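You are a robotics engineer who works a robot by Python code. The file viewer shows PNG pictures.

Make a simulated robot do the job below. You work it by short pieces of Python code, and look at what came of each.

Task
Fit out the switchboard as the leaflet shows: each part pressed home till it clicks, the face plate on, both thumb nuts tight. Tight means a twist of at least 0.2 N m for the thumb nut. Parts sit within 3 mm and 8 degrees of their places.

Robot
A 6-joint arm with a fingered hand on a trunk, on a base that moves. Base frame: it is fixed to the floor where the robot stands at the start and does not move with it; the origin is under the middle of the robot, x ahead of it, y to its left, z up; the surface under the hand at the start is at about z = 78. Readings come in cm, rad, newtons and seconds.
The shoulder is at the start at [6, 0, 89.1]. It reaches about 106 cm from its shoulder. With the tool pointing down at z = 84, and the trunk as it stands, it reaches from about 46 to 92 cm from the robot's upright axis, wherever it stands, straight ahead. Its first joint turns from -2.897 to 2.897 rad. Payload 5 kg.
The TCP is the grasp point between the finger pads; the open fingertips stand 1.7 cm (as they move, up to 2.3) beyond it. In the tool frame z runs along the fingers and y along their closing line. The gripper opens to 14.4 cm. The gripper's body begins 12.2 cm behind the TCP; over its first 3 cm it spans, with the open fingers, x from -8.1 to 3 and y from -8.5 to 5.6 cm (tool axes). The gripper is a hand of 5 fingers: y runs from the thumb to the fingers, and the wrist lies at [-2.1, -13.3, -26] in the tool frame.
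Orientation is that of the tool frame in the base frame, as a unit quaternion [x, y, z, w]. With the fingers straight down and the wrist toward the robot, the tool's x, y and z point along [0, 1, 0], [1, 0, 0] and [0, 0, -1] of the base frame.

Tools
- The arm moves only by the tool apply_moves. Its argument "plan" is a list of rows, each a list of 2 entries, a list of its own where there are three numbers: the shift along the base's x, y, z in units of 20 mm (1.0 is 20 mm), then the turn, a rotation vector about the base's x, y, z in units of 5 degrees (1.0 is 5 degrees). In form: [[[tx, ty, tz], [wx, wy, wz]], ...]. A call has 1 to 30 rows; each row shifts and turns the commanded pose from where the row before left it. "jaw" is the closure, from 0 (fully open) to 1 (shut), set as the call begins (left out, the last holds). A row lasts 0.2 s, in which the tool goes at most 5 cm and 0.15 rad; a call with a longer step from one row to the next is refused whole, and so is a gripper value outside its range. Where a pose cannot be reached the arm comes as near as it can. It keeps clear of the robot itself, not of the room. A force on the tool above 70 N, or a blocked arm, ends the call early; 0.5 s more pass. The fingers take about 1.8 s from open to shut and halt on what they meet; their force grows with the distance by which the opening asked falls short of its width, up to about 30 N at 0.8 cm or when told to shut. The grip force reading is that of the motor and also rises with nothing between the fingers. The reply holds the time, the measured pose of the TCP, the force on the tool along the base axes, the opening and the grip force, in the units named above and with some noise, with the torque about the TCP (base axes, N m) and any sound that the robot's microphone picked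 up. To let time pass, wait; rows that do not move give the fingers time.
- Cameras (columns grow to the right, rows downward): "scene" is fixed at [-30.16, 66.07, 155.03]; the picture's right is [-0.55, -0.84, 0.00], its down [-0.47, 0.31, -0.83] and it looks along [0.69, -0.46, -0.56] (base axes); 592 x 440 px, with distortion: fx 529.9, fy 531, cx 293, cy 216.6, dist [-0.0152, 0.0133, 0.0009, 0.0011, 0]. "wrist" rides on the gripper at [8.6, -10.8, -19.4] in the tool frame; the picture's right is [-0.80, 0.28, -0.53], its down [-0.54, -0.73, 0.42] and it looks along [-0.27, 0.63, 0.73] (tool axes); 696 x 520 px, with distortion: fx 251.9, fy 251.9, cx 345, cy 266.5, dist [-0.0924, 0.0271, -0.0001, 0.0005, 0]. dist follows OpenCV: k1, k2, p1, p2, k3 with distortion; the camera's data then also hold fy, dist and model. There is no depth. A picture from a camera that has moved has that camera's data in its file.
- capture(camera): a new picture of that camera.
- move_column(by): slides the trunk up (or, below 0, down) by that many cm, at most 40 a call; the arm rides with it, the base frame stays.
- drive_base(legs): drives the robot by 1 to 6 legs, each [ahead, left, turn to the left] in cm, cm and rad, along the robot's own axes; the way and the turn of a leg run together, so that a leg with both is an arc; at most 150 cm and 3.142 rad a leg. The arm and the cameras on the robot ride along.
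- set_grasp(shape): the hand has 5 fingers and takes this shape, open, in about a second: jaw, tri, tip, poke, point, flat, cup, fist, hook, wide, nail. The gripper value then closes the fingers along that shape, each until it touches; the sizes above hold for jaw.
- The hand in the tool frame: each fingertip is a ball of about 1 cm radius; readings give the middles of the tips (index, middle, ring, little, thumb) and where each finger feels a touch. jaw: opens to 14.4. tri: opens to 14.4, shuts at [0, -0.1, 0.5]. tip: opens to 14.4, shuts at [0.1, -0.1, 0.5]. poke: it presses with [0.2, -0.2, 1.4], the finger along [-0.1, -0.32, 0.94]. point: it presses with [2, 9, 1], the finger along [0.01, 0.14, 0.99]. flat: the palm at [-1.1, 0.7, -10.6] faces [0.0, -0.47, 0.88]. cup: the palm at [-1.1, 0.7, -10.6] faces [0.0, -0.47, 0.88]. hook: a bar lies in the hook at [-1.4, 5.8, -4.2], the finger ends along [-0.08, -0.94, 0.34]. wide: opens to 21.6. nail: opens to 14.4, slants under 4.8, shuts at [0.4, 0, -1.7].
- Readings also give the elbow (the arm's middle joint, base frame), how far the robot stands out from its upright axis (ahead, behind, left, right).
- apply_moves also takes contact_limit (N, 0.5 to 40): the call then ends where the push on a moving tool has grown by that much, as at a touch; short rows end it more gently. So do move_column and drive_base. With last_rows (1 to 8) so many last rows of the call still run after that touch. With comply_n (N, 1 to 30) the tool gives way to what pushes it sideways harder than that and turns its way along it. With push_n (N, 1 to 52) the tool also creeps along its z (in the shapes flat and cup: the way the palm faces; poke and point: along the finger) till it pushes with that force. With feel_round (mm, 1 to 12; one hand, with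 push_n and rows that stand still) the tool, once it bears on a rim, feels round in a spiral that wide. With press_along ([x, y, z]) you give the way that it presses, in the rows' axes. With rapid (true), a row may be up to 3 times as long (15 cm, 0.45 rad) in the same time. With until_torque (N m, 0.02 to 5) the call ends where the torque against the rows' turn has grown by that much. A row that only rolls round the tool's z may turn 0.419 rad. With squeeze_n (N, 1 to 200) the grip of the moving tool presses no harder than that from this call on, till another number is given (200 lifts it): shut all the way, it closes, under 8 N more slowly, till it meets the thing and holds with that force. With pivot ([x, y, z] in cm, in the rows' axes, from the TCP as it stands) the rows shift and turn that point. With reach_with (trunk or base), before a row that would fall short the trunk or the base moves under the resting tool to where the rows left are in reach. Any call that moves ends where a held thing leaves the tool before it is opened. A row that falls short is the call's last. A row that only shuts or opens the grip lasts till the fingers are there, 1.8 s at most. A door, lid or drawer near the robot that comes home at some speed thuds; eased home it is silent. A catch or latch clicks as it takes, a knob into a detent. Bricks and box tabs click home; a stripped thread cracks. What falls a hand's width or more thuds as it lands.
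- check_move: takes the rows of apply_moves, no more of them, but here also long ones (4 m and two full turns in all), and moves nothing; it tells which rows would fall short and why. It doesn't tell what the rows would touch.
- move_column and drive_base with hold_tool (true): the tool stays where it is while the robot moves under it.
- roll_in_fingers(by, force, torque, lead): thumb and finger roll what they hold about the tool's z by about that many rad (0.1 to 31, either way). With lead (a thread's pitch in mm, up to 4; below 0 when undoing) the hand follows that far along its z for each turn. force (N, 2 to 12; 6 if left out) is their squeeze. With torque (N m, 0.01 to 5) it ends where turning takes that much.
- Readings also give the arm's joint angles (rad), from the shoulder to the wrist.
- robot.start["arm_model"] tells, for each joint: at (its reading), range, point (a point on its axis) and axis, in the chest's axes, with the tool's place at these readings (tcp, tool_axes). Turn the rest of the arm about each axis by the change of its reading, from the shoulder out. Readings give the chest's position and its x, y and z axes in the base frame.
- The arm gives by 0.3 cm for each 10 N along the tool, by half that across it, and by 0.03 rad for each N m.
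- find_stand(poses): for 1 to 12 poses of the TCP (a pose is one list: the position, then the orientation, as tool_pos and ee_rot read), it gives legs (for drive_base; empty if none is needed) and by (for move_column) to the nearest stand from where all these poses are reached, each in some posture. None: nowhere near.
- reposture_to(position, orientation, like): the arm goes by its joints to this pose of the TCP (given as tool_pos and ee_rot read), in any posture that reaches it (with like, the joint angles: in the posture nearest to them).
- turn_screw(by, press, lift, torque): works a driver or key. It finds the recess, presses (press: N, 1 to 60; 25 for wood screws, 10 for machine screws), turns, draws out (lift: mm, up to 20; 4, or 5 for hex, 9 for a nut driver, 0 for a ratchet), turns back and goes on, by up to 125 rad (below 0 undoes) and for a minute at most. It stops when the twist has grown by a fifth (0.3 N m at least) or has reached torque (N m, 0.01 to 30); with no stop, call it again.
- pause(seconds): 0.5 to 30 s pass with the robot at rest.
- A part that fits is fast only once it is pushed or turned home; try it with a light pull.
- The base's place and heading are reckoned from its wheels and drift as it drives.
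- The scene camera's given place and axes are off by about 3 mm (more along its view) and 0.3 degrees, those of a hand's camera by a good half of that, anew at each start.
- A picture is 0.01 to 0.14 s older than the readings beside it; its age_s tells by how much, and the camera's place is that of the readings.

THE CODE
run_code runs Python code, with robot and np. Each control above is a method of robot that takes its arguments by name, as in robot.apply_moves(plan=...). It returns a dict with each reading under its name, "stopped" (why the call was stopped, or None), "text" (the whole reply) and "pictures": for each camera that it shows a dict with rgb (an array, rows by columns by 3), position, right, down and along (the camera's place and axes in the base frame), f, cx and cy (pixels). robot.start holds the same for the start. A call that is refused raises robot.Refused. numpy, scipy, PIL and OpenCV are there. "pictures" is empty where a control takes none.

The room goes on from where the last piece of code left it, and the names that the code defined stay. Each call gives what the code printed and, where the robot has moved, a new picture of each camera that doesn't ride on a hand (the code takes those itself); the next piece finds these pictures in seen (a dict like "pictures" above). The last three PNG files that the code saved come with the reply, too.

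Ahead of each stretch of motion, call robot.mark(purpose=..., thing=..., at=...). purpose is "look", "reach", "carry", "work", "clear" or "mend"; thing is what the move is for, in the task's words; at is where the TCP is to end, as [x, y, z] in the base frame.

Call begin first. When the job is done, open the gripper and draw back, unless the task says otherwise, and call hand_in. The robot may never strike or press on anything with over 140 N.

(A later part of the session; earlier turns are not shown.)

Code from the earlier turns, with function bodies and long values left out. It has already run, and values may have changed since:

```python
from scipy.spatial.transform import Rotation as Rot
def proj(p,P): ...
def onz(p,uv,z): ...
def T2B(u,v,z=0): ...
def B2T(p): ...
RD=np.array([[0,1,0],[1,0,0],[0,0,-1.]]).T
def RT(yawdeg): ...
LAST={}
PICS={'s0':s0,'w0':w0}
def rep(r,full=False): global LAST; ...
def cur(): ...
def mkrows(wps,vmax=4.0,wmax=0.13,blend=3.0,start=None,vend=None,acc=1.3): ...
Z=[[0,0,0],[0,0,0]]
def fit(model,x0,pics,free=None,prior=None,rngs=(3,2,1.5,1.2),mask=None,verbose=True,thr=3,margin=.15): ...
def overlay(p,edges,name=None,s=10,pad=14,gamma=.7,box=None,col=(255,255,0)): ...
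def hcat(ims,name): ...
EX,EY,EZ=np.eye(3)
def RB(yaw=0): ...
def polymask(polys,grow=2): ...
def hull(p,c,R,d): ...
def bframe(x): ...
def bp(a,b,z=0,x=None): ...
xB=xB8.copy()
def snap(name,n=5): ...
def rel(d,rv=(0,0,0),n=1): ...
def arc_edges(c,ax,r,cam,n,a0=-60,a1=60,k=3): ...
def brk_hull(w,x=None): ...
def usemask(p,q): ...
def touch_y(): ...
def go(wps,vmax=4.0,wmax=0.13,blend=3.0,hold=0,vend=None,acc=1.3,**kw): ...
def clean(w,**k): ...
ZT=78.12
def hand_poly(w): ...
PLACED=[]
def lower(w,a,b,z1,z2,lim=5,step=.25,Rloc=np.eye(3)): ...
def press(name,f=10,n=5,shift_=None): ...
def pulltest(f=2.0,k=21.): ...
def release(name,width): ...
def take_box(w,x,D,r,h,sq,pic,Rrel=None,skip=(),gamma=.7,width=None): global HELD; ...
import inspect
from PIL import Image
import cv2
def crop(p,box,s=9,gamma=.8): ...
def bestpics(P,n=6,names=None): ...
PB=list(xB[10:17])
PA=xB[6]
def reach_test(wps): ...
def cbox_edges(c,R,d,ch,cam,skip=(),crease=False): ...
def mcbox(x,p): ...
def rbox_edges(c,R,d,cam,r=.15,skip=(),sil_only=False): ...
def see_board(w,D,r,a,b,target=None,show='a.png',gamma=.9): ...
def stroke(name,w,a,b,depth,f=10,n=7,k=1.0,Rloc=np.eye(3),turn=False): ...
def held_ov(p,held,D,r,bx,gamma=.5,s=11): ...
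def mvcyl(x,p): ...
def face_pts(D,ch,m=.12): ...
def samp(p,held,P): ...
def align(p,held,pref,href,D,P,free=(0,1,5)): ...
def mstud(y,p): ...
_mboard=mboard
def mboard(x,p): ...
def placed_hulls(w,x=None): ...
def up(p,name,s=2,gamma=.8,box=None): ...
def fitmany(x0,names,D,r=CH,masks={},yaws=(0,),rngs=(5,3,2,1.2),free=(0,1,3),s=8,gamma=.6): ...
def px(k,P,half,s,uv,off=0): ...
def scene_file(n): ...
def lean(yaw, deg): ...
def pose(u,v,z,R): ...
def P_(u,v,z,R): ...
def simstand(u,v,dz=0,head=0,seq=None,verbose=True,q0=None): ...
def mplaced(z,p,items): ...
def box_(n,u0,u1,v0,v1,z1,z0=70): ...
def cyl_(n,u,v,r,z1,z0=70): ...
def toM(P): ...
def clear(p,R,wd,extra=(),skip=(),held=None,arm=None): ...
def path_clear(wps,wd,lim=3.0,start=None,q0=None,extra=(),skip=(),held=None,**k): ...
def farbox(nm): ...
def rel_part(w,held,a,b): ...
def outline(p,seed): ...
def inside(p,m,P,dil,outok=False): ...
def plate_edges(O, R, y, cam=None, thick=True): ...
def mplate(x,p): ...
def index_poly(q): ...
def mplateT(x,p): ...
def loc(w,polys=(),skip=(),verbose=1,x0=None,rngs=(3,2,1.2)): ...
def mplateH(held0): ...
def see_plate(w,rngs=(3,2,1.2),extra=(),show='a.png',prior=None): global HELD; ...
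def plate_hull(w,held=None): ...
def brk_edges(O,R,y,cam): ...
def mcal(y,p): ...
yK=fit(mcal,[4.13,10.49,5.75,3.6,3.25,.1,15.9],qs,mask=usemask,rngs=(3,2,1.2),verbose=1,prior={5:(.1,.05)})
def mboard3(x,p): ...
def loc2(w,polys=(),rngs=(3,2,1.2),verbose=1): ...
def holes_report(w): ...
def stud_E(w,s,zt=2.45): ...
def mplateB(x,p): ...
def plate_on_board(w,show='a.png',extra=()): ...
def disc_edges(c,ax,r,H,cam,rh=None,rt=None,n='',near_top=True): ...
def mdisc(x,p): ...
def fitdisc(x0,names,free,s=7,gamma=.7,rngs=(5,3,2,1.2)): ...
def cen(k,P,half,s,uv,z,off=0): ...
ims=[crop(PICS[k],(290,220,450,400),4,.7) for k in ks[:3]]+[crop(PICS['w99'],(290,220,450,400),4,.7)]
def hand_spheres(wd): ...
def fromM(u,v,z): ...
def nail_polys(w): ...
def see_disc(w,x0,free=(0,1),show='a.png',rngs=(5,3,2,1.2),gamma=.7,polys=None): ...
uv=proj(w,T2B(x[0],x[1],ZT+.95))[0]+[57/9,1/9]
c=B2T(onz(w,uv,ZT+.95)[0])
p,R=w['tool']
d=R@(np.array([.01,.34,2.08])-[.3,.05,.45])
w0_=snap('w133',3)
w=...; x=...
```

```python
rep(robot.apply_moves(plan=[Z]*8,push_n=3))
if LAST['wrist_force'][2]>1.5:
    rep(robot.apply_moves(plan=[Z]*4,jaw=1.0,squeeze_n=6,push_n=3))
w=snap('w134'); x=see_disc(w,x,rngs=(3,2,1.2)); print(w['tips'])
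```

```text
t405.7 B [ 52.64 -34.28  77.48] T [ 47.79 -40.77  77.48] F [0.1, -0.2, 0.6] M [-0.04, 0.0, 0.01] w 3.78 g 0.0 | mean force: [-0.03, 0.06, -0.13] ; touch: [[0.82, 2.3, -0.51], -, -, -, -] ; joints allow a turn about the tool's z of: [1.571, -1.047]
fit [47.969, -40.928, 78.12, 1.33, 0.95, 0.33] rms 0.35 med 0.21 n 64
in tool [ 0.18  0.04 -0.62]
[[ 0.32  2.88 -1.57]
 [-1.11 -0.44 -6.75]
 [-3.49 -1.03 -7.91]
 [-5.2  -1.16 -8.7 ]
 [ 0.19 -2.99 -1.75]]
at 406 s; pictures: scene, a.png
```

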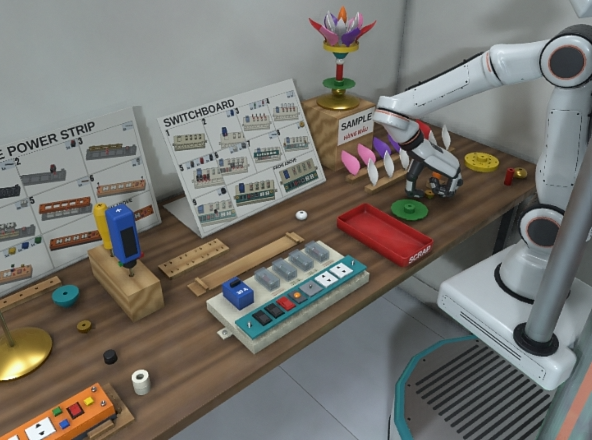

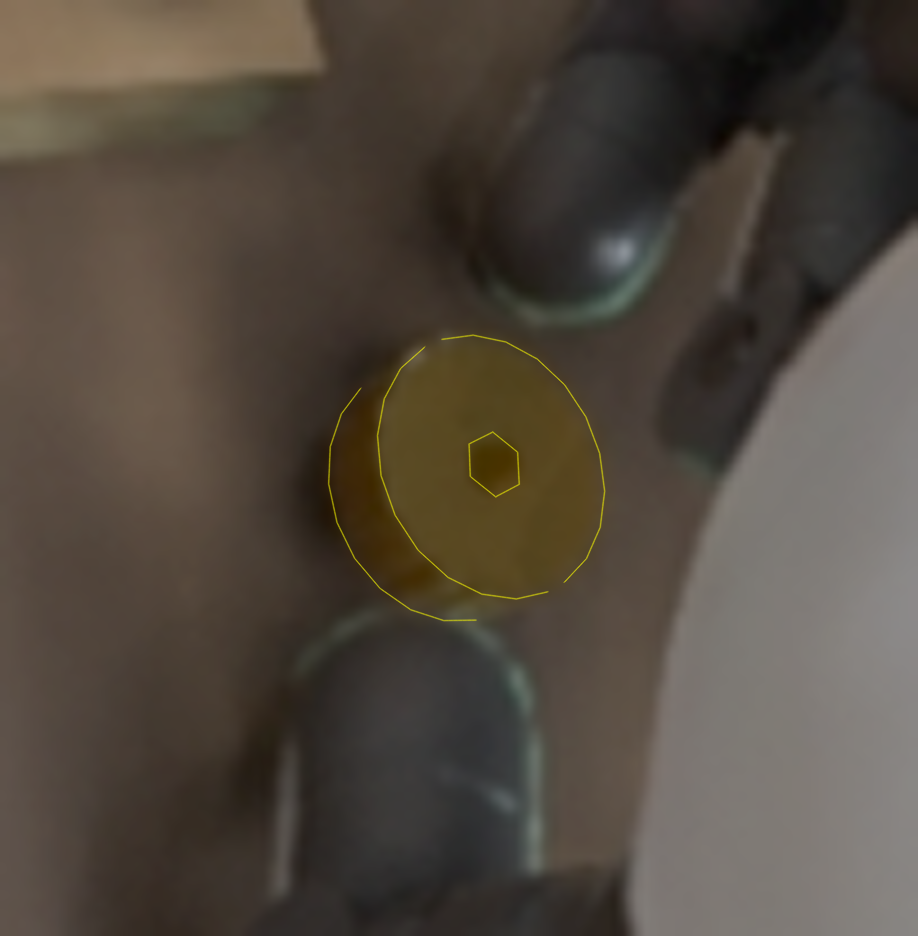

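```python
rep(robot.apply_moves(plan=[Z]*2,push_n=3))
rep(robot.apply_moves(plan=[Z]*4,jaw=1.0,squeeze_n=6,push_n=3))
w=snap('w135'); x=see_disc(w,x,rngs=(3,2,1.2)); print(w['tips'])
```

```text
t406.4 B [ 52.66 -34.25  77.43] T [ 47.81 -40.75  77.43] F [0.2, 0.3, 1.6] M [-0.03, 0.0, 0.0] w 3.83 g 0.1 | mean force: [-0.91, -0.87, 2.22] ; touch: [[0.81, 2.39, -0.57], -, -, -, -] ; joints allow a turn about the tool's z of: [1.571, -1.047]
t409.0 B [ 52.63 -34.33  77.33] T [ 47.77 -40.82  77.33] F [-1.2, -1.1, 3.5] M [-0.04, 0.03, -0.02] w 2.18 g 6.3 | mean force: [-0.75, -0.69, 3.41] ; touch: [[0.53, 1.25, -1.28], -, -, -, [0.41, -1.43, -1.77]] ; joints allow a turn about the tool's z of: [1.571, -1.047]
fit [47.783, -41.012, 78.12, 1.33, 0.95, 0.33] rms 0.33 med 0.18 n 35
in tool [ 0.19  0.24 -0.73]
[[ 0.39  1.91 -1.64]
 [-1.2  -0.35 -8.35]
 [-3.61 -0.75 -9.26]
 [-5.19 -0.75 -9.99]
 [ 0.26 -2.34 -1.85]]
at 409 s; pictures: scene, a.png
```

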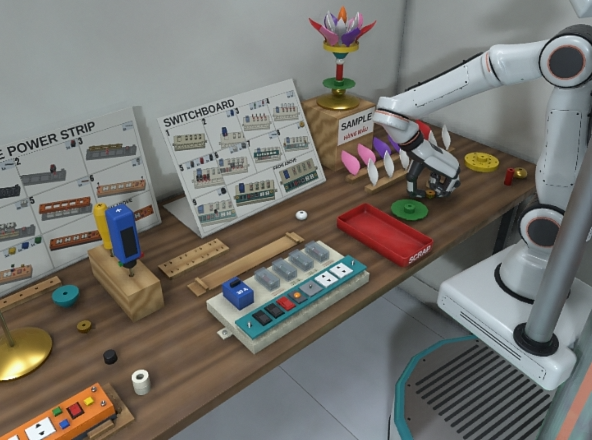

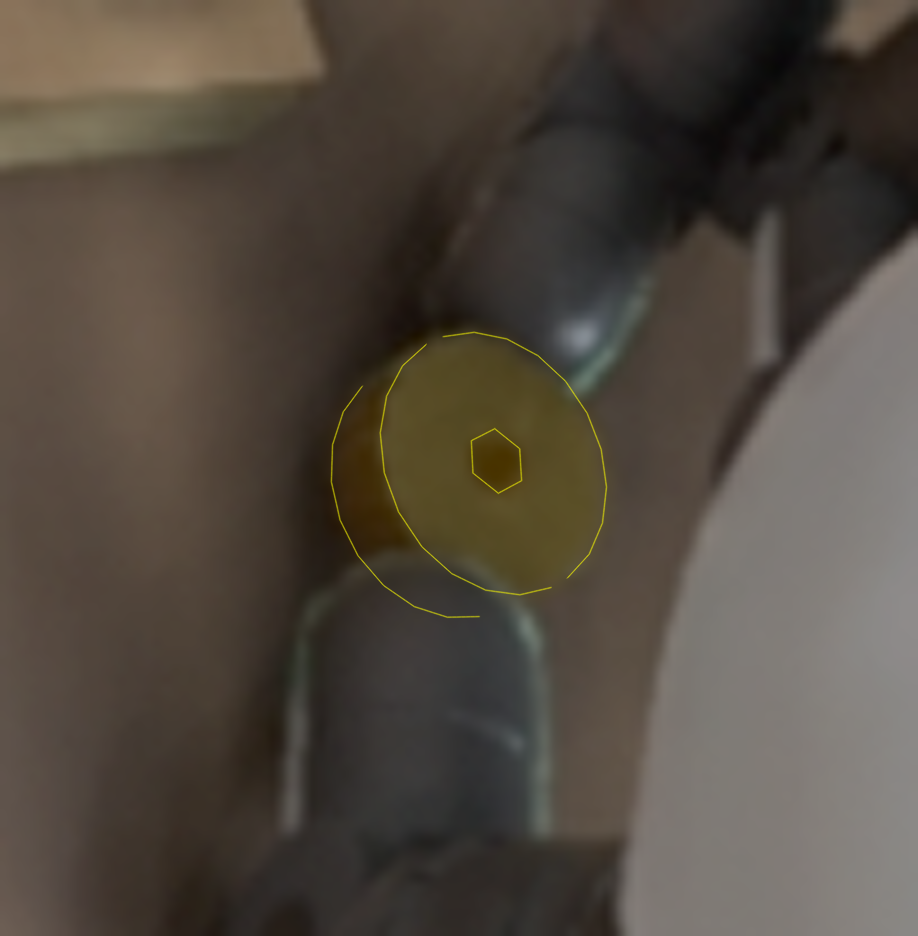

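```python
robot.mark(purpose='carry',thing='thumb nut',at=(bp(PA,-14.13,2.4)-[0,0,.7]).tolist())
rep(robot.apply_moves(plan=rel([0,0,2.4],n=3)))
w=snap('w136',8); print(w['tips'])
def mnutH(x,p):
    P,R=p['tool']; ax=R@Rot.from_rotvec(np.radians([x[3],x[4],0])).apply([0,0,-1.]); return disc_edges(P+R@x[:3],ax,x[5],x[6],p['position'],rh=x[7] if x[7]>0 else None,near_top=x[7]>0)
def see_nut(w,x0,free=(0,1),show='a.png',rngs=(3,2,1.2),gamma=.7,prior=None,extra=[],polys=None):
    q=clean(w); q['mask']=polymask(nail_polys(w) if polys is None else polys,1)
    x=fit(mnutH,x0,[q],free=free,mask=usemask,rngs=rngs,verbose=1,margin=.02,prior=prior)
    if show: overlay(w,mnutH(x,q)+extra,show,s=10,pad=22,gamma=gamma)
    return x
xn=see_nut(w,[.19,.24,-.73,0,0,1.33,.95,.33])
u,v=proj(w,w['tool'][0]+w['tool'][1]@[.3,0,-1.3]).ravel().astype(int); bn=(u-34,v-36,u+34,v+36)
hcat([crop(PICS['w135'],bn,10,.6),crop(w,bn,10,.6)],'b.png')
```

```text
t410.0 B [ 52.48 -34.24  79.49] T [ 47.63 -40.71  79.49] F [0.5, -0.2, -0.3] M [0.0, 0.01, -0.02] w 2.11 g 6.2 | touch: [[0.32, 1.11, -1.7], -, -, -, [0.39, -1.41, -1.78]] ; joints allow a turn about the tool's z of: [1.571, -1.222]
[[ 0.36  1.99 -1.61]
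 [-1.18 -0.29 -8.39]
 [-3.61 -0.62 -9.31]
 [-5.19 -0.75 -9.99]
 [ 0.26 -2.34 -1.85]]
fit [0.183, 0.249, -0.73, 0.0, 0.0, 1.33, 0.95, 0.33] rms 0.26 med 0.19 n 34
at 410 s; pictures: scene, a.png, b.png
```

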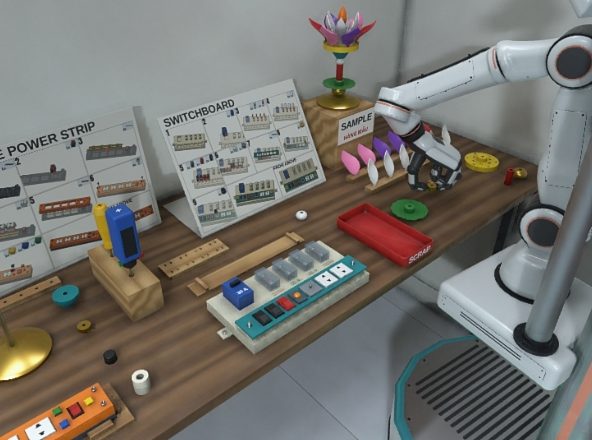

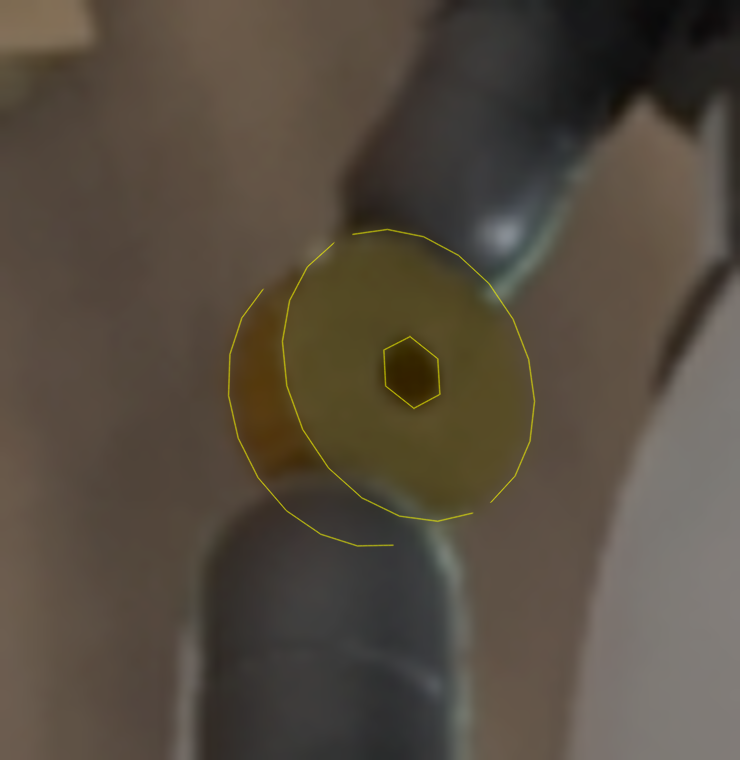

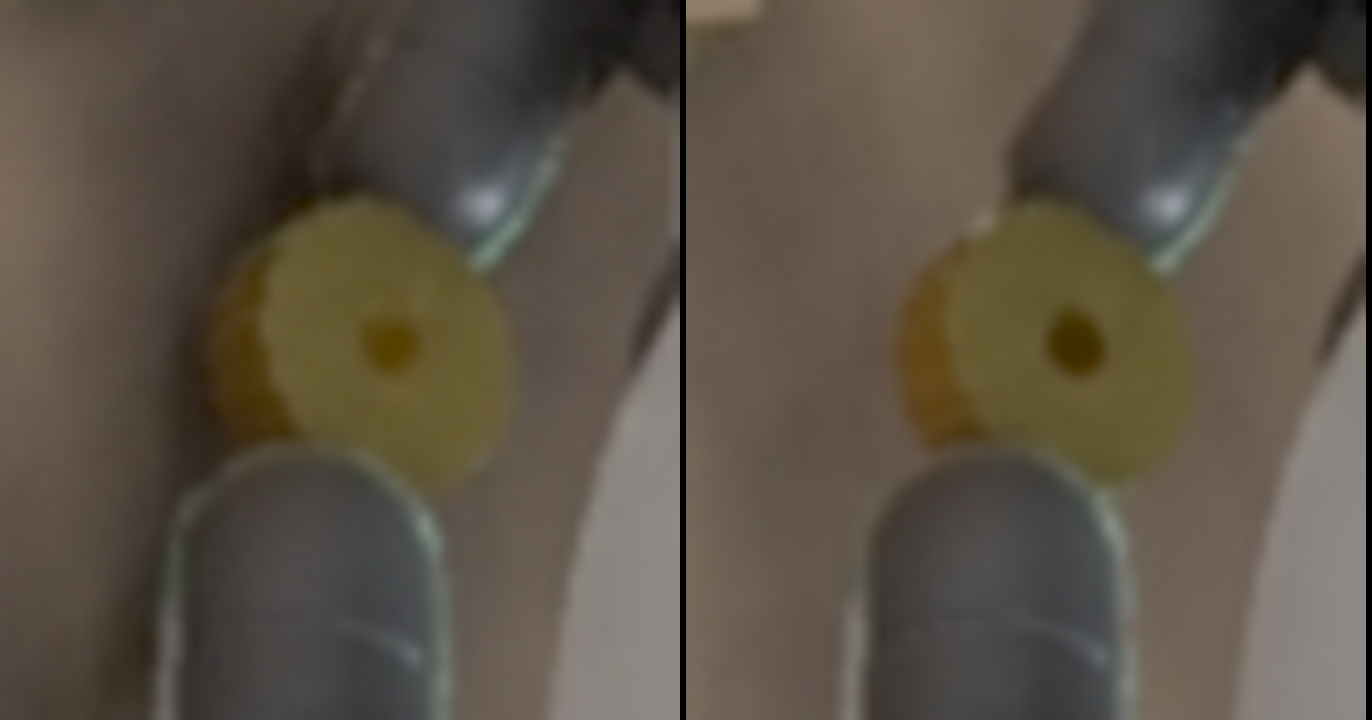

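```python
SB={1:14.10,-1:-14.13}; STUDTOP=2.42
NH=xn[:3].copy()
p,R=cur()
for yaw in(60,45,30):
    Rs=RB(xB[3]+yaw)@RD; ps=bp(PA,SB[-1],STUDTOP+.7)-Rs@NH
    WP=[(p+[0,0,8],R),(T2B(53,-16,89),RT(-55)),(ps+T2B(2,0,4),RT(yaw-15)),(ps,Rs)]
    qe=path_clear(WP,2.7,lim=3,vmax=4,wmax=.13,blend=3,acc=1); print(yaw,qe,robot.check_move(plan=mkrows(WP,vmax=4,wmax=.145,blend=3,acc=1))['text'].split('\n')[0])
```

```text
31 rows; min q2 -0.34 min|q6| 0.54 ik 0.0; {'modules': (0.8, 0, 31), 'table': (2.7, 0, 1), 'board': (2.8, 0, 31), 'budblock': (2.9, 0, 1)}
60 [-1.02 -0.31  0.    2.35  0.07  0.54 -0.44] every row is in reach
29 rows; min q2 -0.32 min|q6| 0.56 ik 0.0; {'modules': (0.8, 0, 29), 'table': (2.7, 0, 1), 'board': (2.8, 0, 29), 'budblock': (2.9, 0, 1)}
45 [-1.13 -0.32  0.    2.37 -0.44  0.56  0.3 ] every row is in reach
27 rows; min q2 -0.30 min|q6| 0.73 ik 0.0; {'modules': (0.9, 0, 27), 'table': (2.7, 0, 1), 'board': (2.8, 0, 27), 'covers': (2.8, 1, 27), 'budblock': (2.9, 0, 1)}
30 [-1.24 -0.3   0.    2.34 -0.8   0.73  0.83] every row is in reach
at 410 s; pictures: scene
```

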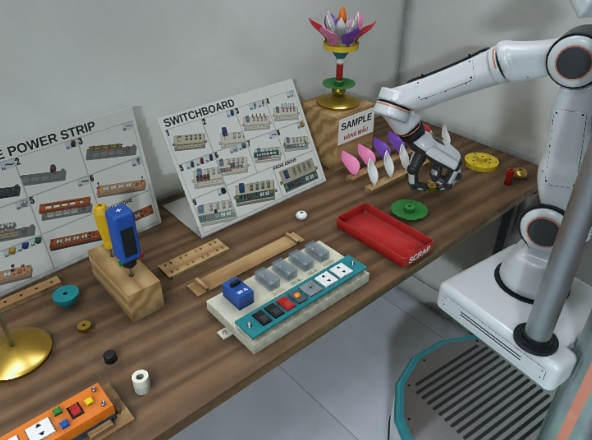

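```python
Rs=RB(xB[3]+20)@RD; ps=bp(PA,SB[-1],STUDTOP+.7)-Rs@NH
WP=[(p+[0,0,8],R),(T2B(53,-16,89),RT(-58)),(ps+T2B(2,0,4),RT(8)),(ps,Rs)]
go(WP,vmax=4,wmax=.135,blend=3,acc=1,vend=.8)
w=snap('w137',8)
xn=see_nut(w,xn,show='a.png'); NH=xn[:3].copy()
MODS=[(PA,PB[i],[3.55,2.16 if i<4 else 3.55,1.8]) for i in range(7)]
def mboard4(x,p):
    O,R=bframe(x); cam=p['position']; cl=R.T@(cam-O)
    E=[e for e in _mboard(x,dict(p,skip=())) if e[0] in('BN','BF','BR')]+brk_edges(O,R,yK,cam)
    if cl[1]<15: E+=[('BL2',O+R@[-7.5,yK[6],0],O+R@[7.9,yK[6],0])]
    for i,(a,b,D) in enumerate(MODS): E+=[('m%d'%i+n,e0,e1) for n,e0,e1 in cbox_edges(O+R@[a,b,0],R,D,.19,cam) if n[-1] in'mt' and n[0]=='x']
    return E
def nut_hull(w,c,r=1.45,H=1.0): return cv2.convexHull(np.vstack([proj(w,[e[1] for e in arc_edges(c+[0,0,z],EZ,r,w['position'],'n',0,360,16)]) for z in(0,H)]).astype(np.float32))[:,0]
def loc4(w,polys=(),rngs=(3,2,1.2),verbose=1,show=None,hp=None):
    O,R=bframe(xB); P=(nail_polys(w) if hp is None else hp)+[index_poly(w)]+[hull(w,O+R@[a,b,0],R,D) for a,b,D in PLACED[:4]]+[hull(w,O+R@[0,s*16.9,-2.2],R,[3,2.5,.6]) for s in(1,-1)]+[hull(w,O+R@[5.6,10.49,3.2],R,[1.2,2.6,.9])]+list(polys)
    q=clean(w); m1=polymask(P,2); m2=polymask(P+[hull(w,O+R@[PA,0,.7],R,[5.9,31.4,.7])],2); m3=polymask(P+[brk_hull(w,xB)],2)
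    def f(x,p): return [e for e in mboard4(x,p) if (e[0][0]=='B')==(p['part']=='B')]
    qa=dict(q,mask=m1,part='M'); qb=dict(q,mask=m2&m3 if m2.dtype==bool else np.maximum(m2,m3),part='B')
    x=fit(f,xB,[qa,qb],free=[0,1,2,3],mask=usemask,verbose=0,rngs=rngs,prior={0:(xB[0],.4),1:(xB[1],.4),2:(xB[2],.12),3:(xB[3],.4)}); w['xB']=x
    if verbose: print('board',x[:4].round(3).tolist())
    if show: overlay(w,mboard4(x,q)+stud_E(w,-1)+stud_E(w,1),show,s=2,pad=10,gamma=1)
    return x
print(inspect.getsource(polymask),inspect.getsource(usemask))
```

```text
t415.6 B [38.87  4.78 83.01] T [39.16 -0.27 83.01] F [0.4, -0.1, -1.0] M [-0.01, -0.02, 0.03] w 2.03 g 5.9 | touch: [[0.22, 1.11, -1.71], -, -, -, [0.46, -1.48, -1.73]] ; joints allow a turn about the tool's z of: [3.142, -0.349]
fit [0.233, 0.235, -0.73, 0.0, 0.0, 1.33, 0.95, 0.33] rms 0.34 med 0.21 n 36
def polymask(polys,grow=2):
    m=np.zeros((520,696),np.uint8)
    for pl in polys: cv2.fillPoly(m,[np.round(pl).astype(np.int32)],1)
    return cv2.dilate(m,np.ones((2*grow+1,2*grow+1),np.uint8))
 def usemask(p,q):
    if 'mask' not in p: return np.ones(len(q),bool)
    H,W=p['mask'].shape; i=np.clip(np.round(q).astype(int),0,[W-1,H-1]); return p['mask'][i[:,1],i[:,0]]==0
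at 416 s; pictures: scene, a.png
```

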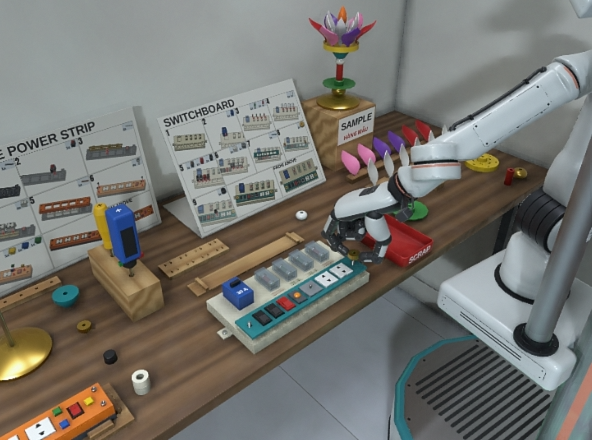

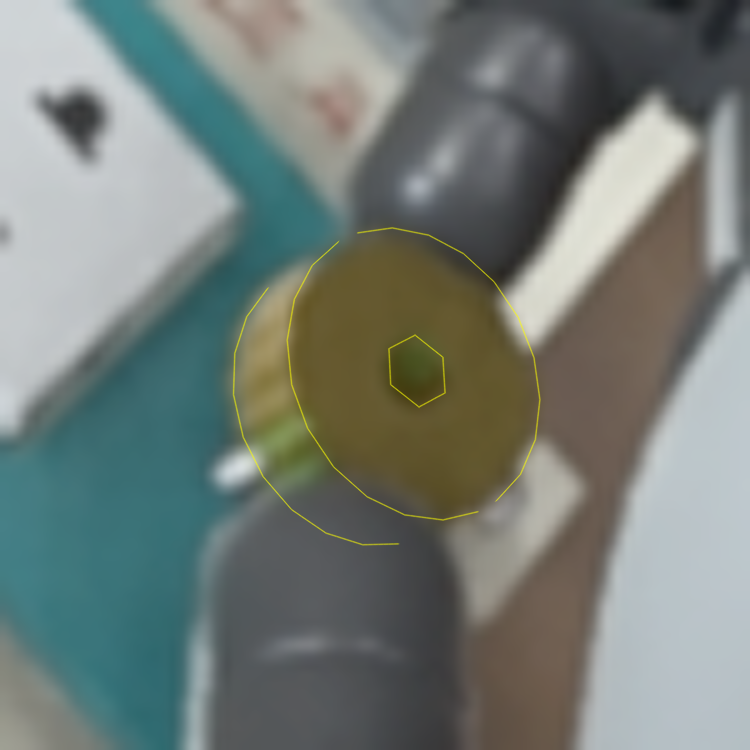

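```python
print(xn, NH, xB)
print(cur())
```

```text
[ 0.23  0.23 -0.73  0.    0.    1.33  0.95  0.33] [ 0.23  0.23 -0.73] [ 43.67  13.89  80.36  -0.08  15.89  31.8   -4.51   3.66   2.26   3.66  11.07   8.06   5.05   2.05  -1.66  -6.07 -10.48   4.13  10.49   5.85   3.69]
(array([38.87,  4.78, 83.01]), array([[-0.46,  0.89, -0.  ],
       [ 0.89,  0.46,  0.01],
       [ 0.01,  0.  , -1.  ]]))
at 416 s; pictures: none, as the robot has not moved
```

```python
w=snap('w138',7)
xn=see_nut(w,xn,free=(0,1),show=None); NH=np.array(xn[:3])
c=w['tool'][0]+w['tool'][1]@NH
x=loc4(w,polys=[nut_hull(w,c)],show='a.png')
s=bp(PA,SB[-1],STUDTOP,x)
print('nut',c,'stud',s,'d',s-c, 'NH',NH)
print(w['tool'][0],w['read'][0])
overlay(w,mnutH(xn,w)+stud_E(w,-1),'b.png',s=10,pad=22,gamma=.7)
```

```text
fit [0.231, 0.235, -0.73, 0.0, 0.0, 1.33, 0.95, 0.33] rms 0.31 med 0.22 n 36
board [43.495, 13.927, 80.502, -0.189]
nut [38.82  4.9  83.69] stud [38.64  4.83 82.92] d [-0.17 -0.07 -0.77] NH [ 0.23  0.23 -0.73]
[38.71  4.59 82.96] [38.87  4.78 83.01]
at 416 s; pictures: a.png, b.png
```

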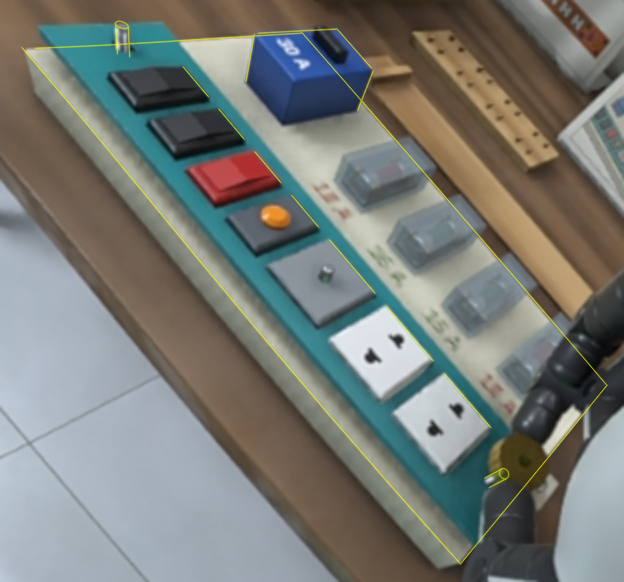

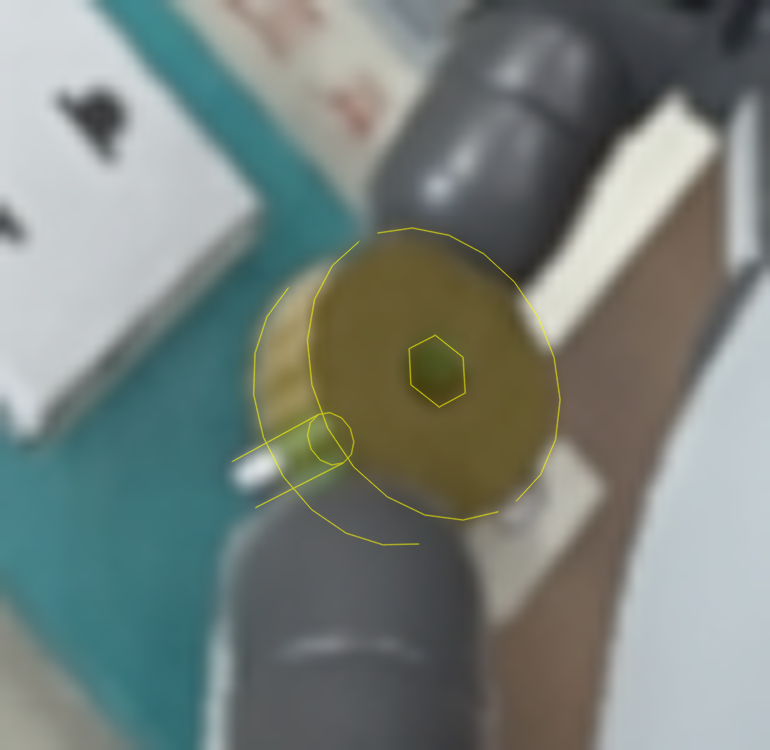

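```python
print(list(PICS)[-8:])
def loc5(w,polys=(),z=80.36,sz=.02,rngs=(3,2,1.2),hp=None,x0=None):
    x0=(xB if x0 is None else x0).copy()
    O,R=bframe(x0); P=(nail_polys(w) if hp is None else hp)+[index_poly(w)]+[hull(w,O+R@[a,b,0],R,D) for a,b,D in PLACED[:4]]+[hull(w,O+R@[0,s*16.9,-2.2],R,[3,2.5,.6]) for s in(1,-1)]+[hull(w,O+R@[5.6,10.49,3.2],R,[1.2,2.6,.9])]+list(polys)
    q=clean(w); m1=polymask(P,2); m2=polymask(P+[hull(w,O+R@[PA,0,.7],R,[5.9,31.4,.7])],2); m3=polymask(P+[brk_hull(w,x0)],2)
    def f(x,p): return [e for e in mboard4(x,p) if (e[0][0]=='B')==(p['part']=='B')]
    qa=dict(q,mask=m1,part='M'); qb=dict(q,mask=m2&m3 if m2.dtype==bool else np.maximum(m2,m3),part='B')
    x=fit(f,x0,[qa,qb],free=[0,1,2,3],mask=usemask,verbose=0,rngs=rngs,prior={0:(x0[0],.4),1:(x0[1],.4),2:(z,sz),3:(x0[3],.4)}); w['xB']=x
    return x
for nm in ['w136','w137','w138']:
    q=PICS[nm]; c=q['tool'][0]+q['tool'][1]@NH
    for sz in (.12,.005):
        x=loc5(q,[nut_hull(q,c)],sz=sz); s=bp(PA,SB[-1],STUDTOP,x)
        print(nm,sz,x[:4].round(3),'d',(s-c).round(3),'tool',q['tool'][0],'read',q['read'][0])
ims=[]
for nm in ['w136','w137','w138']:
    q=PICS[nm]; pc=proj(q,[bp(PA,SB[-1],1.9,q['xB'])])[0]
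    x0,y0=int(pc[0])-20,int(pc[1])-20
    im=cv2.resize(q['rgb'][y0:y0+40,x0:x0+40].astype(np.uint8),None,fx=10,fy=10,interpolation=cv2.INTER_CUBIC)
    im2=im.copy()
    for e in stud_E(q,-1):
        p=proj(q,[e[1]])[0]; cv2.circle(im2,(int((p[0]-x0+.5)*10),int((p[1]-y0+.5)*10)),2,(255,255,0),-1)
    ims.append(np.vstack([im,im2]))
from PIL import Image
Image.fromarray(np.hstack(ims)).save('a.png')
```

```text
['w131', 'w132', 'w133', 'w134', 'w135', 'w136', 'w137', 'w138']
code22:5: RuntimeWarning: invalid value encountered in cast
  for pl in polys: cv2.fillPoly(m,[np.round(pl).astype(np.int32)],1)
Traceback (most recent call last):
  File "code212", line 13, in <module>
    x=loc5(q,[nut_hull(q,c)],sz=sz); s=bp(PA,SB[-1],STUDTOP,x)
  File "code212", line 8, in loc5
    x=fit(f,x0,[qa,qb],free=[0,1,2,3],mask=usemask,verbose=0,rngs=rngs,prior={0:(x0[0],.4),1:(x0[1],.4),2:(z,sz),3:(x0[3],.4)}); w['xB']=x
  File "code13", line 72, in fit
    r,nm=res(x[free],True)
         ~~~^^^^^^^^^^^^^^
  File "code13", line 66, in res
    if named: return np.concatenate(out),nm
                     ~~~~~~~~~~~~~~^^^^^
ValueError: need at least one array to concatenate
at 416 s; pictures: none, as the robot has not moved
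```

```python
for nm in list(PICS)[-12:]:
    print(nm,B2T(PICS[nm]['tool'][0]), 'xB' in PICS[nm])
names=['w137','w138']
for nm in names:
    q=PICS[nm]; c=q['tool'][0]+q['tool'][1]@NH
    for sz in (.12,.005):
        x=loc5(q,[nut_hull(q,c)],sz=sz); s=bp(PA,SB[-1],STUDTOP,x)
        print(nm,sz,x[:4].round(3),'d',(s-c).round(3),'tool',q['tool'][0],'read',q['read'][0])
ims=[]
for nm in names:
    q=PICS[nm]; pc=proj(q,[bp(PA,SB[-1],1.9,q['xB'])])[0]
    x0,y0=int(pc[0])-20,int(pc[1])-20
    im=cv2.resize(q['rgb'][y0:y0+40,x0:x0+40].astype(np.uint8),None,fx=12,fy=12,interpolation=cv2.INTER_CUBIC)
    im2=im.copy()
    for e in stud_E(q,-1):
        p=proj(q,[e[1]])[0]; cv2.circle(im2,(int((p[0]-x0+.5)*12),int((p[1]-y0+.5)*12)),2,(255,255,0),-1)
    ims.append(np.vstack([im,im2]))
from PIL import Image
Image.fromarray(np.hstack(ims)).save('a.png')
overlay(w,mboard4(w['xB'],clean(w))+stud_E(w,-1)+stud_E(w,1),'b.png',s=3,pad=10,gamma=1)
```

```text
w127 [38.99 14.58 83.96] True
w128 [39.15 14.5  83.25] True
w129 [39.17 14.45 82.67] True
w130 [39.09 14.5  82.32] True
w131 [ 48.15 -40.48  80.31] False
w132 [ 47.87 -40.69  78.56] False
w133 [ 47.77 -40.6   78.08] False
w134 [ 47.85 -40.78  77.5 ] False
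w135 [ 47.79 -40.7   77.39] False
w136 [ 47.9  -40.69  79.61] False
w137 [38.98 -0.43 82.96] False
w138 [38.98 -0.43 82.96] True
w137 0.12 [43.49 13.92 80.51 -0.19] d [-0.18 -0.08 -0.76] tool [38.71  4.59 82.96] read [38.87  4.78 83.01]
w137 0.005 [43.52 13.96 80.46 -0.19] d [-0.16 -0.04 -0.8 ] tool [38.71  4.59 82.96] read [38.87  4.78 83.01]
w138 0.12 [43.49 13.93 80.5  -0.19] d [-0.17 -0.07 -0.77] tool [38.71  4.59 82.96] read [38.87  4.78 83.01]
w138 0.005 [43.52 13.96 80.47 -0.2 ] d [-0.16 -0.04 -0.8 ] tool [38.71  4.59 82.96] read [38.87  4.78 83.01]
at 416 s; pictures: a.png, b.png
```

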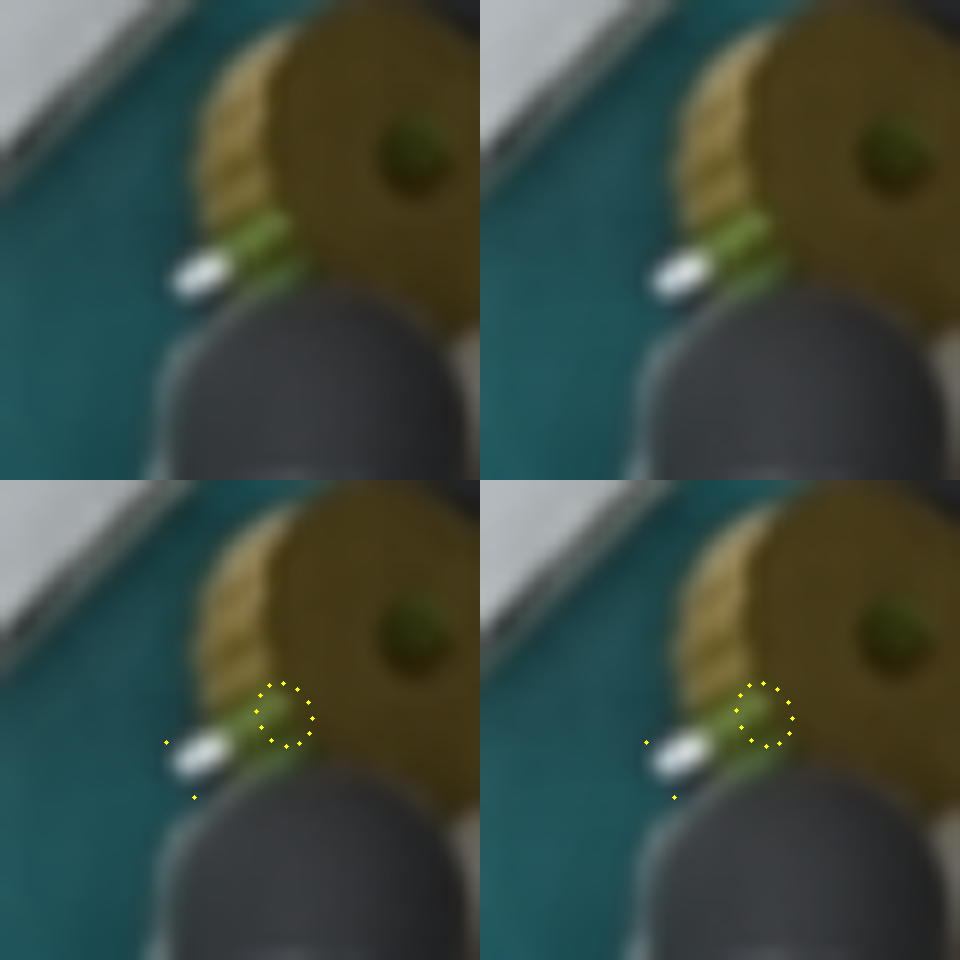

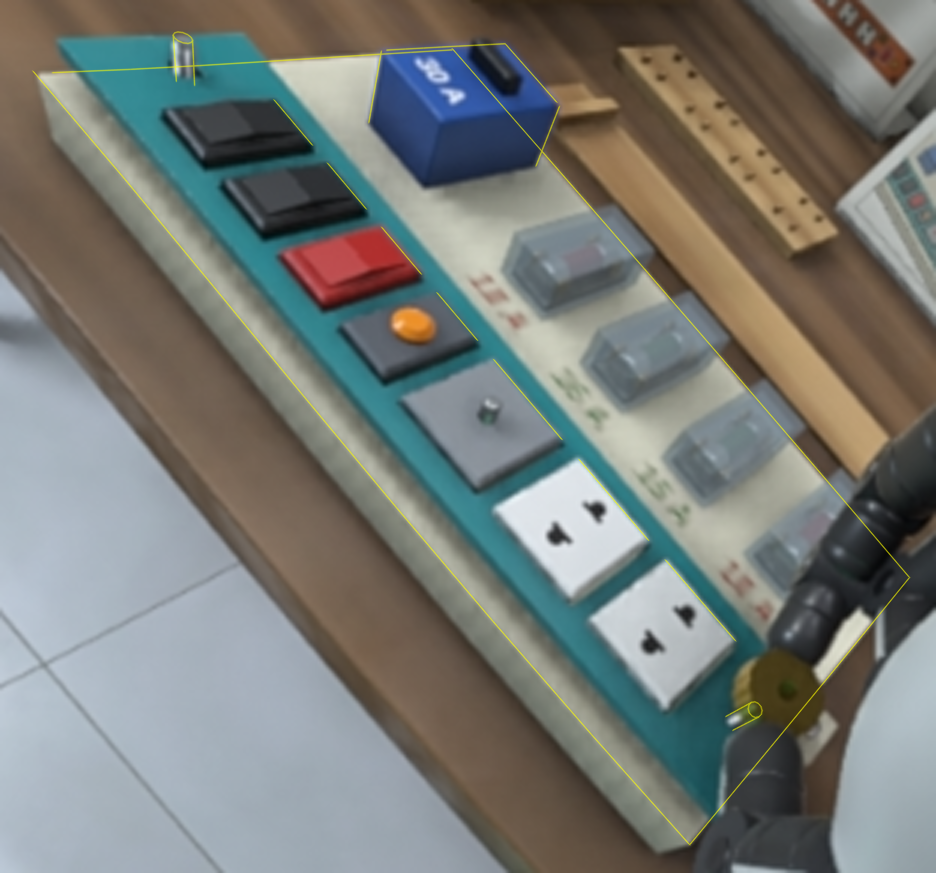

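```python
robot.mark(purpose='carry',thing='thumb nut',at=(cur()[0]+[-.165,-.05,-1.0]).tolist())
r=rep(robot.apply_moves(plan=rel([-.165,-.05,-.3])+rel([0,0,-.9],n=6),contact_limit=1.5))
w=snap('w139',7)
xn2=see_nut(w,xn,free=(0,1),show=None)
c=w['tool'][0]+w['tool'][1]@np.array(xn2[:3])
x=loc5(w,[nut_hull(w,c)],sz=.01); s=bp(PA,SB[-1],STUDTOP,x)
print(x[:4],'d',s-c,'tool',w['tool'][0])
overlay(w,mnutH(xn2,w)+stud_E(w,-1),'b.png',s=10,pad=22,gamma=.7)
```

```text
t417.4 B [38.65  4.45 82.22] T [38.9  -0.57 82.22] F [-0.4, 0.1, 0.4] M [0.02, 0.0, 0.0] w 2.07 g 6.2 | touch: [[0.27, 1.05, -1.72], -, -, -, [0.36, -1.4, -1.82]] ; joints allow a turn about the tool's z of: [3.142, -0.349] ; stopped in row 6: the force on the tool changed by as much as was asked; the commanded pose now lies on the row's line, as far along as the tool got
fit [0.224, 0.239, -0.73, 0.0, 0.0, 1.33, 0.95, 0.33] rms 0.28 med 0.18 n 35
[43.59 13.99 80.46 -0.12] d [-0.01  0.05  0.01] tool [38.64  4.55 82.14]
at 417 s; pictures: scene, b.png
```

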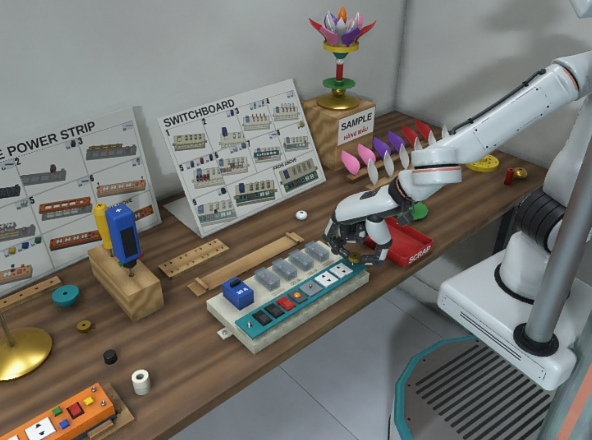

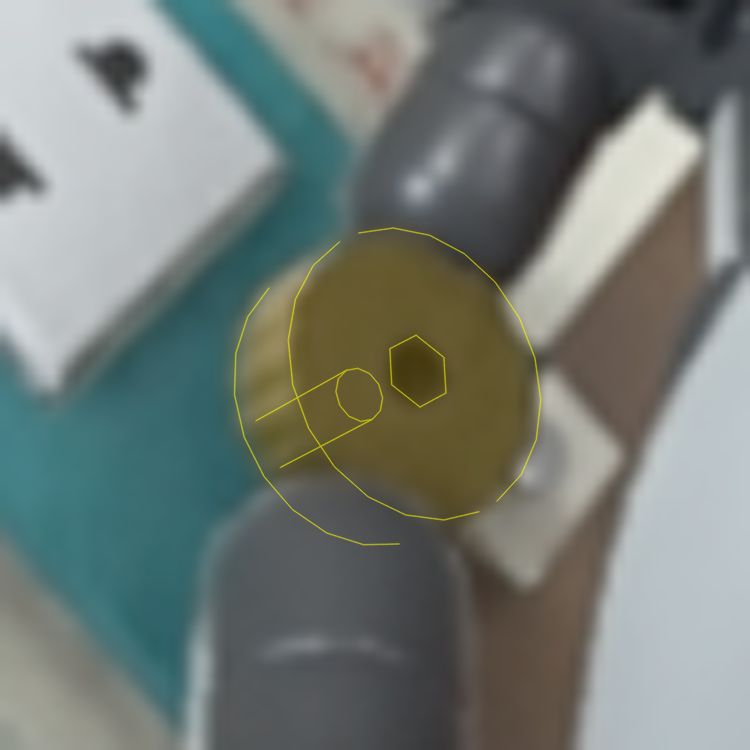

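```python
p,R=cur(); piv=(R@NH).tolist()
robot.mark(purpose='work',thing='thumb nut',at=(p+[0,0,-.1]).tolist())
rows=rel([0,.04,0])+[Z]+rel([0,0,0],[0,0,-42],6)+[Z]*2
print(robot.check_move(plan=rows)['text'][:200])
r=rep(robot.apply_moves(plan=rows,push_n=3,press_along=[0,0,-1],pivot=piv))
w=snap('w140',7)
xn2=see_nut(w,xn,free=(0,1),show=None)
c=w['tool'][0]+w['tool'][1]@np.array(xn2[:3])
x=loc5(w,[nut_hull(w,c)],sz=.01); s=bp(PA,SB[-1],STUDTOP,x)
print(x[:4],'d',s-c,'tool',w['tool'][0])
overlay(w,mnutH(xn2,w)+stud_E(w,-1),'b.png',s=10,pad=22,gamma=.7)
print(r['text'])
```

```text
every row is in reach
fingertips at the last pose, as now bent (base frame): [[40.6, 4.4, 83.8], [38.1, 3.4, 90.5], [37.2, 1.2, 91.4], [36.6, -0.3, 92.1], [36.5, 5.4, 83.9]]
t419.7 B [38.5   4.69 82.01] T [38.78 -0.31 82.01] F [-0.1, 0.3, 2.6] M [0.02, 0.01, 0.03] w 2.13 g 5.9 | mean force: [0.73, -0.23, 3.7] ; touch: [[0.38, 1.11, -1.68], -, -, -, [0.36, -1.49, -1.83]] ; joints allow a turn about the tool's z of: [2.443, -1.047]
fit [0.212, 0.225, -0.73, 0.0, 0.0, 1.33, 0.95, 0.33] rms 0.29 med 0.19 n 38
[43.65 14.15 80.46 -0.19] d [0.06 0.02 0.01] tool [38.43  4.9  82.14]
clock: 419.7
tool_pos: [38.5, 4.69, 82.01]
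ee_rot: [0.79, 0.613, 0.001, 0.0]
wrist_force: [-0.1, 0.3, 2.6]
mean force: [0.73, -0.23, 3.7]
moment: [0.02, 0.01, 0.03]
width: 2.13
grip_force: 5.9
shape: nail
fingertips: [[0.42, 1.77, -1.75], [-1.18, -0.29, -8.39], [-3.61, -0.62, -9.31], [-5.19, -0.75, -9.99], [0.21, -2.37, -1.8]]
touch: [[0.38, 1.11, -1.68], -, -, -, [0.36, -1.49, -1.83]]
joint angles: [-1.435, -0.003, 0.0, 2.077, -1.11, 1.473, 1.552]
elbow: [20.02, -31.91, 124.43]
joints allow a turn about the tool's z of: [2.443, -1.047]
trunk travel left (down, up): [-30.0, 29.0]
robot x, y, heading: [13.54, -35.34, 0.008]
stands out: [33.1, 31.9, 53.6, 31.9]
chest position: [13.47, -35.46, 89.06]
chest axes: [[1.0, 0.0049, 0.0002], [-0.0049, 1.0, -0.0013], [-0.0002, 0.0013, 1.0]]
at 420 s; pictures: scene, b.png
```

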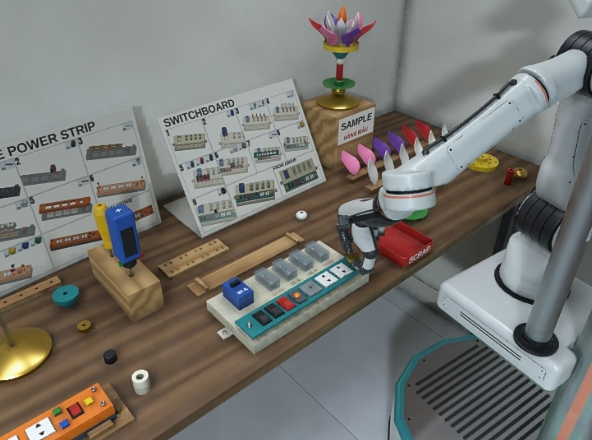

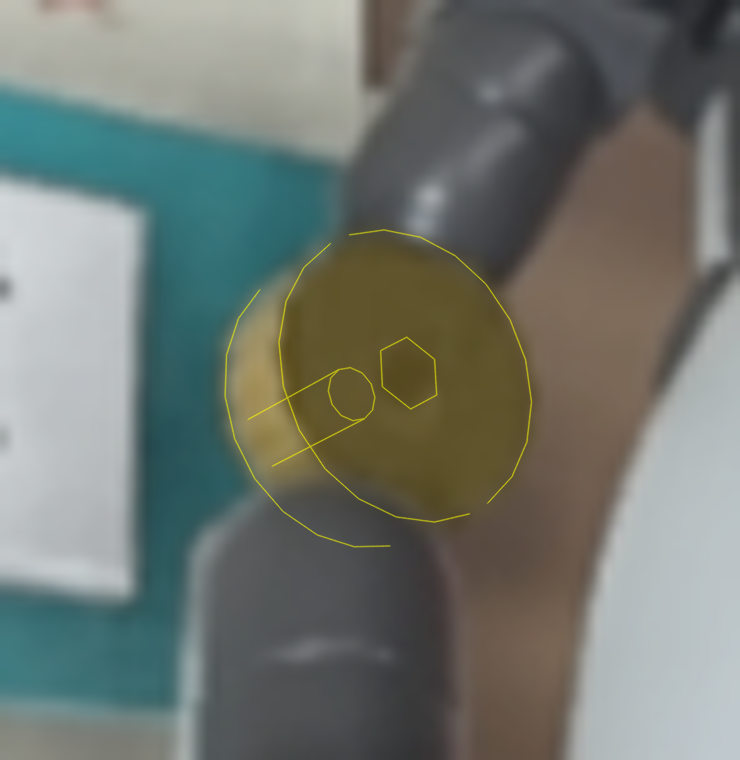

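```python
robot.mark(purpose='work',thing='thumb nut',at=(cur()[0]+[0,0,.15]).tolist())
r=rep(robot.apply_moves(plan=rel([0,0,.3],n=2)+[Z]*3))
w=snap('w141',7)
xn2=see_nut(w,xn,free=(0,1),show=None)
print('tool',w['tool'][0])
overlay(w,mnutH(xn2,w),'b.png',s=10,pad=22,gamma=.7)
```

```text
t420.7 B [38.35  4.68 82.16] T [38.63 -0.3  82.16] F [0.2, 0.0, -0.5] M [-0.01, -0.01, 0.02] w 2.1 g 6.1 | mean force: [-0.19, -0.11, -0.27] ; touch: [[0.26, 1.06, -1.62], -, -, -, [0.4, -1.42, -1.79]] ; joints allow a turn about the tool's z of: [2.443, -1.047]
fit [0.227, 0.209, -0.73, 0.0, 0.0, 1.33, 0.95, 0.33] rms 0.26 med 0.17 n 37
tool [38.52  4.8  82.31]
at 421 s; pictures: scene, b.png
```

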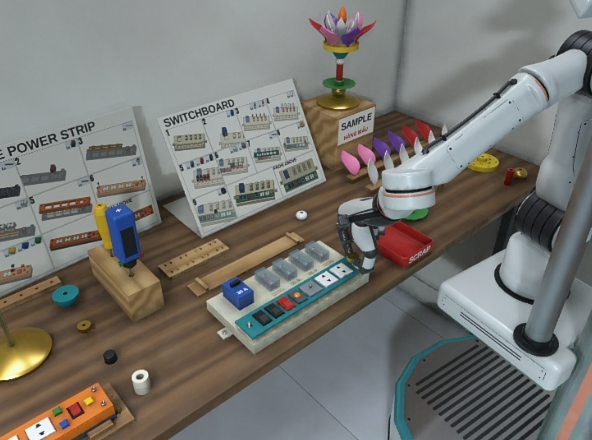

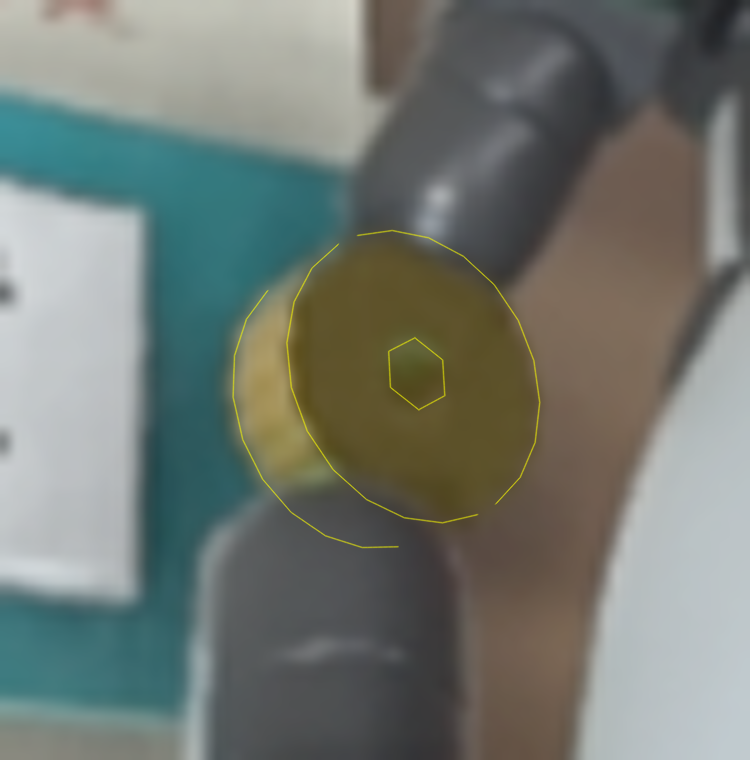

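```python
robot.mark(purpose='work',thing='thumb nut',at=(cur()[0]+[0,0,-.4]).tolist())
r=rep(robot.apply_moves(plan=[Z]*4,push_n=6,press_along=[0,0,-1],feel_round=4,squeeze_n=8))
print(r['text'][-600:])
w=snap('w142',7)
xn2=see_nut(w,xn,free=(0,1),show=None)
c=w['tool'][0]+w['tool'][1]@np.array(xn2[:3])
x=loc5(w,[nut_hull(w,c)],sz=.01); s=bp(PA,SB[-1],STUDTOP,x)
print(x[:4],'d',s-c,'tool',w['tool'][0])
overlay(w,mnutH(xn2,w)+stud_E(w,-1),'b.png',s=10,pad=22,gamma=.7)
```

```text
t427.5 B [38.52  5.32 81.63] T [38.88  0.31 81.63] F [-0.4, 1.7, 1.7] M [-0.05, -0.04, -0.01] w 1.92 g 8.4 | mean force: [0.08, 0.9, 3.24] ; touch: [[0.44, 1.09, -1.67], -, -, -, [0.41, -1.5, -1.72]] ; joints allow a turn about the tool's z of: [2.443, -1.047] ; the tool went since the first touch: [0.08, 0.64, -0.42] ; stopped in row 4: it sank and bears again, or is held from two sides; the commanded pose is now the measured one
, -, -, [0.41, -1.5, -1.72]]
joint angles: [-1.433, 0.017, 0.0, 2.065, -1.108, 1.461, 1.56]
elbow: [20.11, -30.92, 124.34]
joints allow a turn about the tool's z of: [2.443, -1.047]
the tool went since the first touch: [0.08, 0.64, -0.42]
trunk travel left (down, up): [-30.0, 29.0]
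robot x, y, heading: [13.54, -35.35, 0.008]
stands out: [33.2, 31.9, 54.2, 31.9]
chest position: [13.47, -35.45, 89.05]
chest axes: [[1.0, 0.0049, 0.0002], [-0.0049, 1.0, -0.0014], [-0.0002, 0.0014, 1.0]]
stopped in row 4: it sank and bears again, or is held from two sides; the commanded pose is now the measured one
fit [0.347, 0.167, -0.73, 0.0, 0.0, 1.33, 0.95, 0.33] rms 0.53 med 0.30 n 19
[43.5  14.   80.21 -0.18] d [-0.04 -0.79  0.43] tool [38.43  5.39 81.48]
at 428 s; pictures: scene, b.png
```

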